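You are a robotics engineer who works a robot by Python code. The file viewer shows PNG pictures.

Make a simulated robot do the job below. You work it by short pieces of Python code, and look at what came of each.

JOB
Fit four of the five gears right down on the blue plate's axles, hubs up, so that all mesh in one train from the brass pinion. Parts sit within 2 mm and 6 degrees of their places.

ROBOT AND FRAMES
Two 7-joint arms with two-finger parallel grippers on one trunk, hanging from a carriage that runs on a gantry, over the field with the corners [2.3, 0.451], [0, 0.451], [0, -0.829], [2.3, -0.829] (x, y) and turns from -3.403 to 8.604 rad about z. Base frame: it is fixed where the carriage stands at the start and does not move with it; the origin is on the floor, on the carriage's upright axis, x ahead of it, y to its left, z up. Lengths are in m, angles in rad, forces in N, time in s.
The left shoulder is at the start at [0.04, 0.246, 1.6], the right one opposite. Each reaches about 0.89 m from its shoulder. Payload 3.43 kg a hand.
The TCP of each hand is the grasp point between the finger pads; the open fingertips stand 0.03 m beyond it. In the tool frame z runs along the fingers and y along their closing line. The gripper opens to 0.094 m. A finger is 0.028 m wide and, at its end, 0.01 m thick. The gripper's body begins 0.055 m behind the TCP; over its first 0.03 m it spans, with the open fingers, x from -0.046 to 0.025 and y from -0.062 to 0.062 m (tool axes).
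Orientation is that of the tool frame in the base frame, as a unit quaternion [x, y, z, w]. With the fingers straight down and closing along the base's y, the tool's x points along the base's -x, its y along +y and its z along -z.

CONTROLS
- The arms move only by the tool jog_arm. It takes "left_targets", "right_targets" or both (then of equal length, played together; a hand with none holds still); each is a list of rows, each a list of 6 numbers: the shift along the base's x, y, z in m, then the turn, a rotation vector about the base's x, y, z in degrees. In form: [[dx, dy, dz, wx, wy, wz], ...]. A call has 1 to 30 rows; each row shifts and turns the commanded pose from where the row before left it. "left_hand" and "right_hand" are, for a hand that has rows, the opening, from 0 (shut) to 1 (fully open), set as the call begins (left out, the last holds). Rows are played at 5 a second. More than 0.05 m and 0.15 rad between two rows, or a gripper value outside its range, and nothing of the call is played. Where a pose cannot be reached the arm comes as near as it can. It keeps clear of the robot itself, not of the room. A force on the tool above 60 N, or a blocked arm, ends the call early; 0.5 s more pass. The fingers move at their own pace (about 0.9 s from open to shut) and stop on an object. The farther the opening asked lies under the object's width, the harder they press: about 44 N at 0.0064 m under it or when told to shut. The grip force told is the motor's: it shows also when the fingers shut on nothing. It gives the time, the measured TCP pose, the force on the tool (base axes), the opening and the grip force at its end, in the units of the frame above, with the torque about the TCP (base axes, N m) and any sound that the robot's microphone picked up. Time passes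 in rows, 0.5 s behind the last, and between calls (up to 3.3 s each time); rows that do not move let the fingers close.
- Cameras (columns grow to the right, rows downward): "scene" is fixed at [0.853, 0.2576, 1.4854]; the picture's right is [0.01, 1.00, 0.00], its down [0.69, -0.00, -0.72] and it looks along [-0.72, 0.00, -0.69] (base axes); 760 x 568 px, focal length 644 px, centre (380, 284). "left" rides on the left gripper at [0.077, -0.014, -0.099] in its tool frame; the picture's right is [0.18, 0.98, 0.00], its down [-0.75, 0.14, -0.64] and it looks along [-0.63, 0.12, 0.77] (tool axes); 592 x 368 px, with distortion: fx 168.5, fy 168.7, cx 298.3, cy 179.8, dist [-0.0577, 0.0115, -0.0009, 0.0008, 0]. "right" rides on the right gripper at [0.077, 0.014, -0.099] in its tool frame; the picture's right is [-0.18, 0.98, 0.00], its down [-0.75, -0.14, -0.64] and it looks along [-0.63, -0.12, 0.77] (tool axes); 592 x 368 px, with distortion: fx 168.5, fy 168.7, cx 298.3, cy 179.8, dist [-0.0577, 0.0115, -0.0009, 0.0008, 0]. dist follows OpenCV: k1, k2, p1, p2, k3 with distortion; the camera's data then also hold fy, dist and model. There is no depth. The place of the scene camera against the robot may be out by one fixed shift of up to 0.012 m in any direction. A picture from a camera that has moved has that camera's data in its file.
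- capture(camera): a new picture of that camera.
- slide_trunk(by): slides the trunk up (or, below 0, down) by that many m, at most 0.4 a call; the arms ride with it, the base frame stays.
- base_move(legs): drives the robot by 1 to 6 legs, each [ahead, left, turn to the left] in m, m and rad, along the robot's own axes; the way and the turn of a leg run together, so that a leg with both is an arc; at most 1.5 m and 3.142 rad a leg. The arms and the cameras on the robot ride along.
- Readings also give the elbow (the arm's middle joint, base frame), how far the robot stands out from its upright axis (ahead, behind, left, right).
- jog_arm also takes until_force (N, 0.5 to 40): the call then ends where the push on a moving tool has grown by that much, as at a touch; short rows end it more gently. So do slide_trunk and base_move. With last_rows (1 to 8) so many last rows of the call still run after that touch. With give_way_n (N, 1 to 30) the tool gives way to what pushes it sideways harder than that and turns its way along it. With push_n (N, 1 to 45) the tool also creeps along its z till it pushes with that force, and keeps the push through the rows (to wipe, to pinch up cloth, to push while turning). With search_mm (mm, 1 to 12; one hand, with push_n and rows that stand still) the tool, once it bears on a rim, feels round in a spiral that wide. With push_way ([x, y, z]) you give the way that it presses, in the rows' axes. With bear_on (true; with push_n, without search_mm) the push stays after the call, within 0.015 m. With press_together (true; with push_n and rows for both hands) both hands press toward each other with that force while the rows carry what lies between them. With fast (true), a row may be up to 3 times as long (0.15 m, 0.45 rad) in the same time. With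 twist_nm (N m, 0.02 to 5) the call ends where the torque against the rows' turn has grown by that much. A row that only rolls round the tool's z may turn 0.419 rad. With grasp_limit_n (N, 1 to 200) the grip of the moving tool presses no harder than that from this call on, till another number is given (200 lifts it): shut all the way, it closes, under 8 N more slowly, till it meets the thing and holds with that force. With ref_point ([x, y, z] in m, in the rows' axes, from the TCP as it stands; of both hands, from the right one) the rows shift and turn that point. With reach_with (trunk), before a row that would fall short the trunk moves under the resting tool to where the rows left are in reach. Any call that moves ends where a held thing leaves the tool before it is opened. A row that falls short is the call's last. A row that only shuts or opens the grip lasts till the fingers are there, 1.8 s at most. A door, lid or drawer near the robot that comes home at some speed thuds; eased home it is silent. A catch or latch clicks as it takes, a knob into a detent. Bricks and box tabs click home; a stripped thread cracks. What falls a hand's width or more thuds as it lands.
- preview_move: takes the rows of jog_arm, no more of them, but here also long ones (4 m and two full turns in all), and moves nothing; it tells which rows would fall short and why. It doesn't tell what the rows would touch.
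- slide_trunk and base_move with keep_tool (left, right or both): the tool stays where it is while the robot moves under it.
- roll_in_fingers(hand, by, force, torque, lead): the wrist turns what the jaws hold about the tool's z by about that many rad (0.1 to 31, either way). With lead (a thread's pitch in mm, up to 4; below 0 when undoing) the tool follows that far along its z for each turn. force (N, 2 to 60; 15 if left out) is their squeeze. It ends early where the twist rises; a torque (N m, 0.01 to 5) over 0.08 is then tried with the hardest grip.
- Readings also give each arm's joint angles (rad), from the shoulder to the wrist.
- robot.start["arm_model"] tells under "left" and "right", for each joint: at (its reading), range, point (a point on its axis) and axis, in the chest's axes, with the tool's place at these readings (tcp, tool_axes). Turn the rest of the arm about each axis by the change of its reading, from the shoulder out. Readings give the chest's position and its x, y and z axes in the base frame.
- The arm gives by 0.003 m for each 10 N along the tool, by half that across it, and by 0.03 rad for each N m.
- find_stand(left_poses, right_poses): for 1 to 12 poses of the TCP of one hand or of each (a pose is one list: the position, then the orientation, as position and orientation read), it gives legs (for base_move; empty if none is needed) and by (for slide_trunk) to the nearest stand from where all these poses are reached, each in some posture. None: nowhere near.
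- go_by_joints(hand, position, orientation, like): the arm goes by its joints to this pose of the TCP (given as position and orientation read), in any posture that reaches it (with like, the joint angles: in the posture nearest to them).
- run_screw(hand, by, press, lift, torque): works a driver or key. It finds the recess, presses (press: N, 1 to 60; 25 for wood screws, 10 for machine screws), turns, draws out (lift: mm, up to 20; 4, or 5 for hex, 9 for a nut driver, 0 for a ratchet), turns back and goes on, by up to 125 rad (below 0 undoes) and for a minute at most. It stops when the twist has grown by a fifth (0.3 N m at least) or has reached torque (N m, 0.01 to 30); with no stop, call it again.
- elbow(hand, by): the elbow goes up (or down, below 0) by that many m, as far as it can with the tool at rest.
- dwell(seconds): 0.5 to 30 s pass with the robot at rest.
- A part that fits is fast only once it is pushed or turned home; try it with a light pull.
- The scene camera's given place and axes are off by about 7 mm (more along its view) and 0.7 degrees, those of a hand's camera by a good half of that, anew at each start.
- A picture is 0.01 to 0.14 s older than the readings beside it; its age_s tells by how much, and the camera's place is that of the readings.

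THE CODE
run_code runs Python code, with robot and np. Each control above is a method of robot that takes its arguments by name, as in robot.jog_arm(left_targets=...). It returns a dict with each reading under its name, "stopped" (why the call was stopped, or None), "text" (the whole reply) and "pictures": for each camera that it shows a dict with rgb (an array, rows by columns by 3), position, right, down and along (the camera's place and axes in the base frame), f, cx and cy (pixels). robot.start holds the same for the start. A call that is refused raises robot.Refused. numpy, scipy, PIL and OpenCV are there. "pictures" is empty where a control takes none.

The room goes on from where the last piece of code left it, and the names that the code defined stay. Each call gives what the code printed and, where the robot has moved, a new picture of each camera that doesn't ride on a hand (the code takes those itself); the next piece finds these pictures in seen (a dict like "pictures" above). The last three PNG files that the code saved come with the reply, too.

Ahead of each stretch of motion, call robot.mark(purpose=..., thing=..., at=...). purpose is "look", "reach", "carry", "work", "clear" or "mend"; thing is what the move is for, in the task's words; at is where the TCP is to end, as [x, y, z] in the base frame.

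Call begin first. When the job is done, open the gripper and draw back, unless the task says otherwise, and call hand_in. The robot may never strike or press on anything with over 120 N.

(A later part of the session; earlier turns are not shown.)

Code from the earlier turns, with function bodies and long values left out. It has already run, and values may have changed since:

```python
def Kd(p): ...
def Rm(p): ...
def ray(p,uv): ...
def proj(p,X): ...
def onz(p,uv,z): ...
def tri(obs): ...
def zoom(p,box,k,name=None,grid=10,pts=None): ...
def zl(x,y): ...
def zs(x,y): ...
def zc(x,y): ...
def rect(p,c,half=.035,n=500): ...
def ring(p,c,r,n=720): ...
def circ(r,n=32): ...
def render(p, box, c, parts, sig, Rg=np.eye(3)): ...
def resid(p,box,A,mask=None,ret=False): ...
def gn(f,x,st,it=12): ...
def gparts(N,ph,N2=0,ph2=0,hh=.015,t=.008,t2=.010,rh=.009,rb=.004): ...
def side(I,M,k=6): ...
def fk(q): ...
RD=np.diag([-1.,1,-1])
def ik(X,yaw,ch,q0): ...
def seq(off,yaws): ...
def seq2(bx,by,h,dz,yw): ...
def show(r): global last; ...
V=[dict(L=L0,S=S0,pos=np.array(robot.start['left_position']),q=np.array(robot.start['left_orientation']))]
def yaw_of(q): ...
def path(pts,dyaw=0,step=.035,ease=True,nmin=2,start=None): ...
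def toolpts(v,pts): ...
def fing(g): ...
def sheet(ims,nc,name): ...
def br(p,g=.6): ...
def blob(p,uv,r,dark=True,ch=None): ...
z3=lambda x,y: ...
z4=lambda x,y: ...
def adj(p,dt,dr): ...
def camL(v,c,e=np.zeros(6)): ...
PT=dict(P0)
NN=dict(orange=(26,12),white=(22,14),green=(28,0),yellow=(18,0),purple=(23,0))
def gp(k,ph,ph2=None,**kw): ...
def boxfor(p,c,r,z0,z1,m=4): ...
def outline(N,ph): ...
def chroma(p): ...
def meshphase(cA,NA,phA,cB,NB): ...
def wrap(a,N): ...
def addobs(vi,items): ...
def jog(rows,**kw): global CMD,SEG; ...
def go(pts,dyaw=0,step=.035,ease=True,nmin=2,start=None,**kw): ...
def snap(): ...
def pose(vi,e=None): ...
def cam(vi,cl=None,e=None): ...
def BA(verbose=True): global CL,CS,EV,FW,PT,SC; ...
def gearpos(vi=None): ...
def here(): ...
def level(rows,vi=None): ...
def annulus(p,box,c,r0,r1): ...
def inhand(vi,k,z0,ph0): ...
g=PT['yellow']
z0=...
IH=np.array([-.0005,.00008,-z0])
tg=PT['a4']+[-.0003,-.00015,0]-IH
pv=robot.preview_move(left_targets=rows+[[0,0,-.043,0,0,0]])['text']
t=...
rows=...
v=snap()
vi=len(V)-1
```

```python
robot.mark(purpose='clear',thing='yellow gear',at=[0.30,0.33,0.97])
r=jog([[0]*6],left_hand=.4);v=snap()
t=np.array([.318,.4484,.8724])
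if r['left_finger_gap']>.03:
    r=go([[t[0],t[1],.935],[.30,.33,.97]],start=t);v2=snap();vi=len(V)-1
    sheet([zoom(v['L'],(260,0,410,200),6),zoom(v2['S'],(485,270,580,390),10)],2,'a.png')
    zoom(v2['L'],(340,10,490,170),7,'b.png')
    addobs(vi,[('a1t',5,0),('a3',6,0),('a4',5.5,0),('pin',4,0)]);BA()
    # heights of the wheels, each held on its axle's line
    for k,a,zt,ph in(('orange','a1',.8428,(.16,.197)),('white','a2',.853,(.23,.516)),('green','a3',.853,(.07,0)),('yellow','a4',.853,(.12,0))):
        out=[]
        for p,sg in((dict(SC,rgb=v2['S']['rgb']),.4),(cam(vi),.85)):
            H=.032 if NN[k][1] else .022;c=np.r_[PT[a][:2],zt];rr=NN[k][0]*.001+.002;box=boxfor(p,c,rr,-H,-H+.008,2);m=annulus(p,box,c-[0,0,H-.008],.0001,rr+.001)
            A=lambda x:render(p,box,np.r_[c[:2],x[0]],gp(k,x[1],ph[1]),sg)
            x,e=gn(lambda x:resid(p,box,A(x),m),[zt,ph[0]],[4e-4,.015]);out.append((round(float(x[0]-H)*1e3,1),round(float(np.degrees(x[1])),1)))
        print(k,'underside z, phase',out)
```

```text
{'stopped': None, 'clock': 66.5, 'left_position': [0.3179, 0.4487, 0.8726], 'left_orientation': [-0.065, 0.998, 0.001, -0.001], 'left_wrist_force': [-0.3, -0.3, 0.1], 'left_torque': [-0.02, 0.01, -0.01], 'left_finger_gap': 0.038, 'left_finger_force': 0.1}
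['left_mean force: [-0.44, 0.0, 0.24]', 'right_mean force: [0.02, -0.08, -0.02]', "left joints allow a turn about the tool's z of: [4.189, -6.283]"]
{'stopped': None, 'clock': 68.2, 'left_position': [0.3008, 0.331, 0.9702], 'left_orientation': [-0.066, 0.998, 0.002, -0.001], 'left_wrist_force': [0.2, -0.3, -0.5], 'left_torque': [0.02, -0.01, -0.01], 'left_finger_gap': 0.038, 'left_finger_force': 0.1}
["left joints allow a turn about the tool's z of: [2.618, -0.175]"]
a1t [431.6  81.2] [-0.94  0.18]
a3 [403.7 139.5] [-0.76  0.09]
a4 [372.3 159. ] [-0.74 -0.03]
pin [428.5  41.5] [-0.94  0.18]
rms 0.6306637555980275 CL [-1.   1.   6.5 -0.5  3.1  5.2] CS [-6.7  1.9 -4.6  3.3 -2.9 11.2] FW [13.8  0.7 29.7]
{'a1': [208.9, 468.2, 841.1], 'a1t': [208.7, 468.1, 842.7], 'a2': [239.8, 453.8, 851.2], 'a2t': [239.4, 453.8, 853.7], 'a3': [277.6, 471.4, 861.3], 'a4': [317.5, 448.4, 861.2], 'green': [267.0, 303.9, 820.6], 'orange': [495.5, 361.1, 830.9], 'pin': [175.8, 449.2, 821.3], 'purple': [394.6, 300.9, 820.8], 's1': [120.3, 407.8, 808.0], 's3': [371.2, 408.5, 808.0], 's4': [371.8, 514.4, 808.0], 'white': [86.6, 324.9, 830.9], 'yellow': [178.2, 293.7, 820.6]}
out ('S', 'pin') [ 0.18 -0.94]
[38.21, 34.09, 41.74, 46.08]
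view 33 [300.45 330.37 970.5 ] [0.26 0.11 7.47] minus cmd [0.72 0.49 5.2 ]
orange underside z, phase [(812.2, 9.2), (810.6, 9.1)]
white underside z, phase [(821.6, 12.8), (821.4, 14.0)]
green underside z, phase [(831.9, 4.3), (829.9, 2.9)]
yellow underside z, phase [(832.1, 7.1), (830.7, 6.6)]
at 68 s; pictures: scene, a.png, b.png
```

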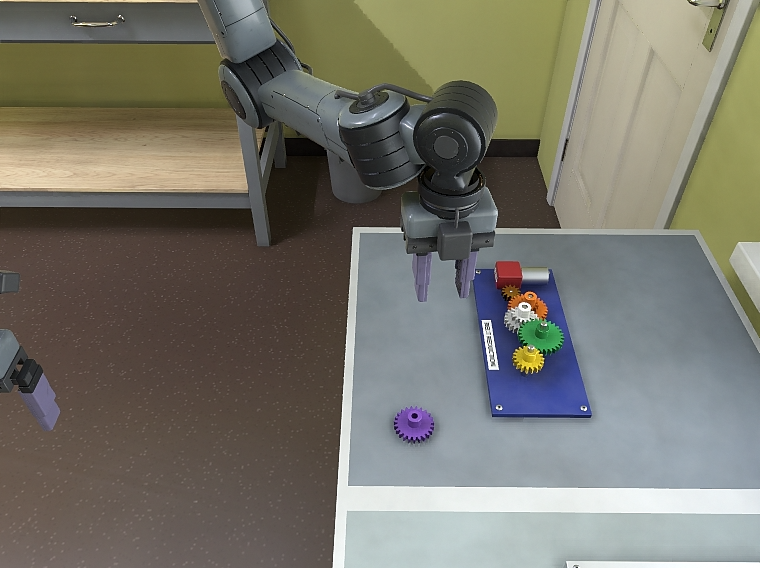

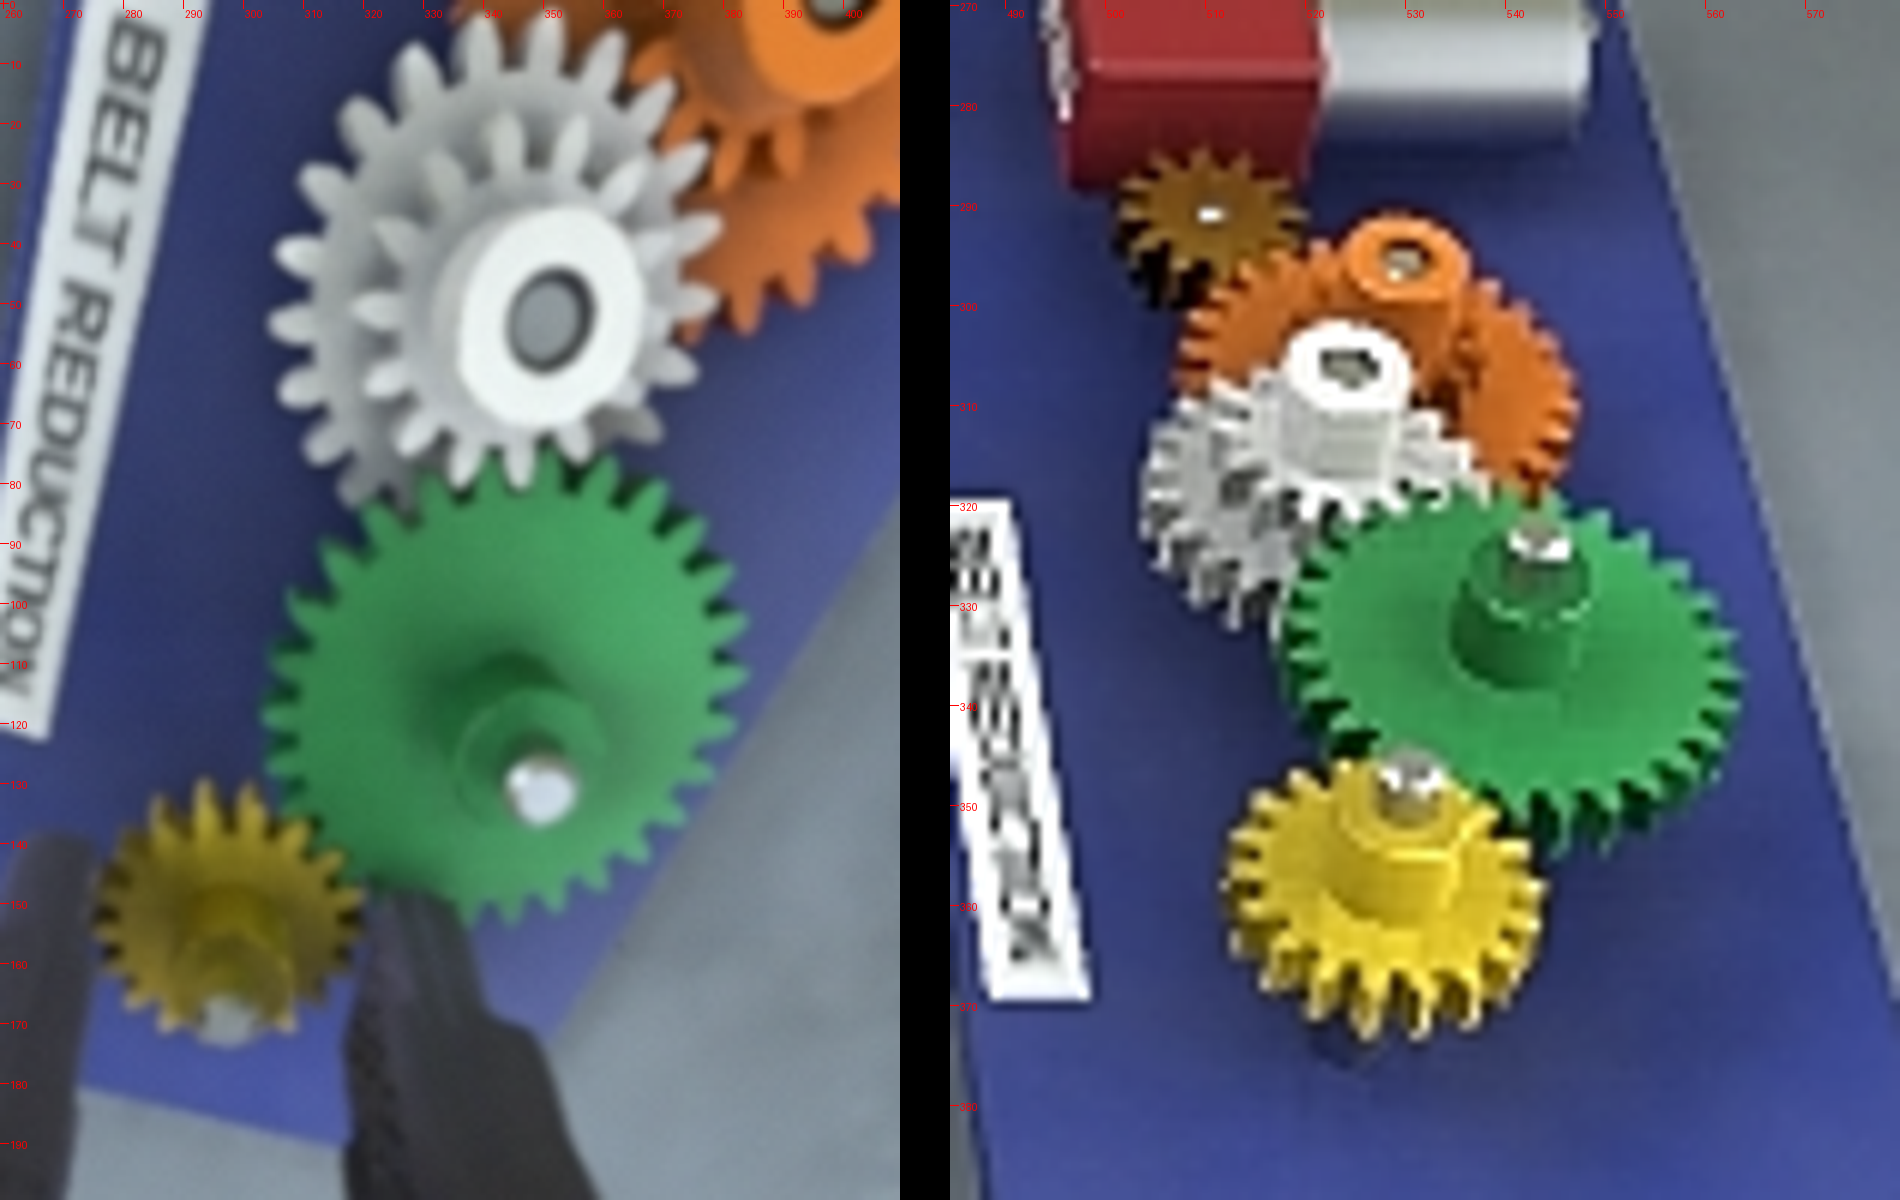

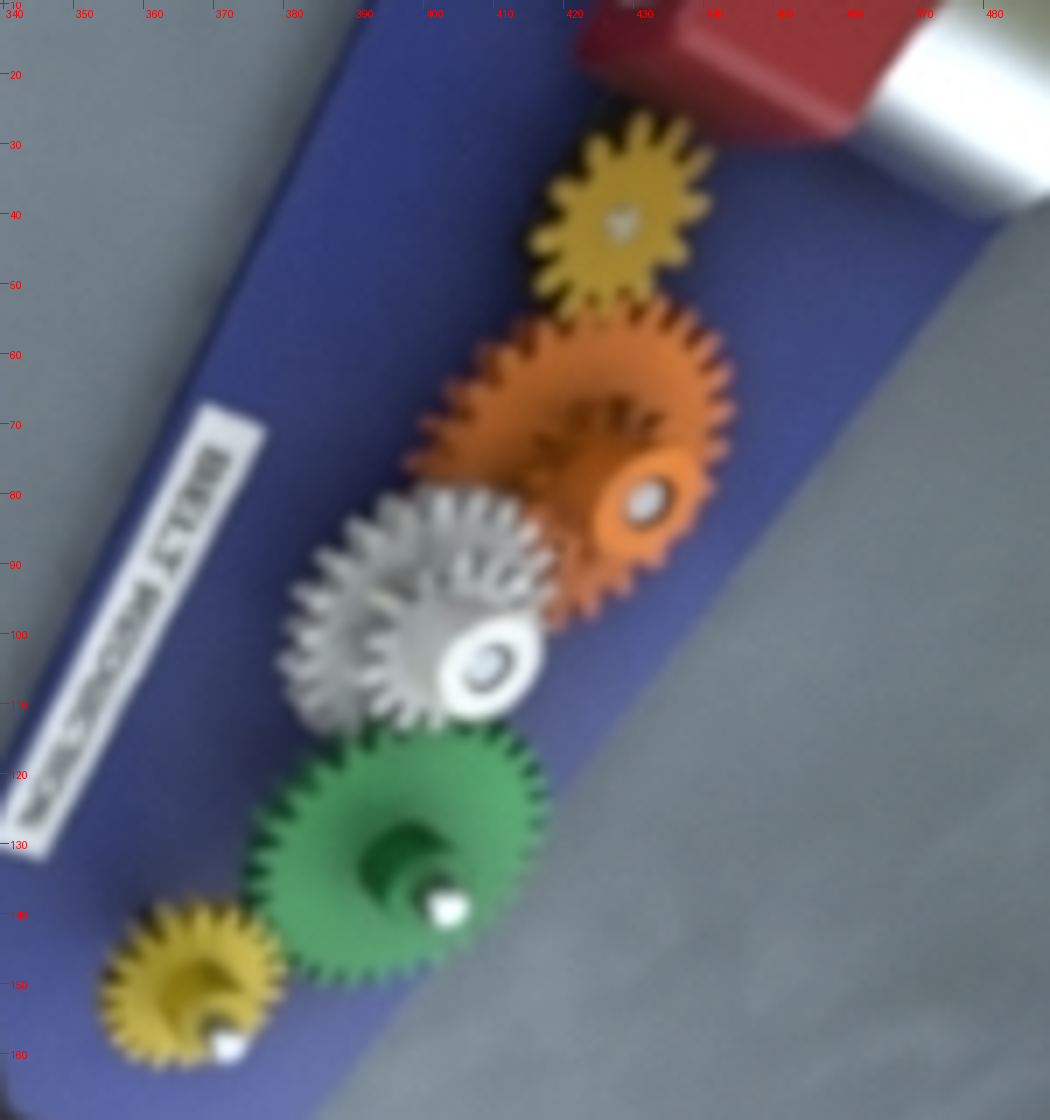

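Request:
hand_in()

```text
Handed in.
```

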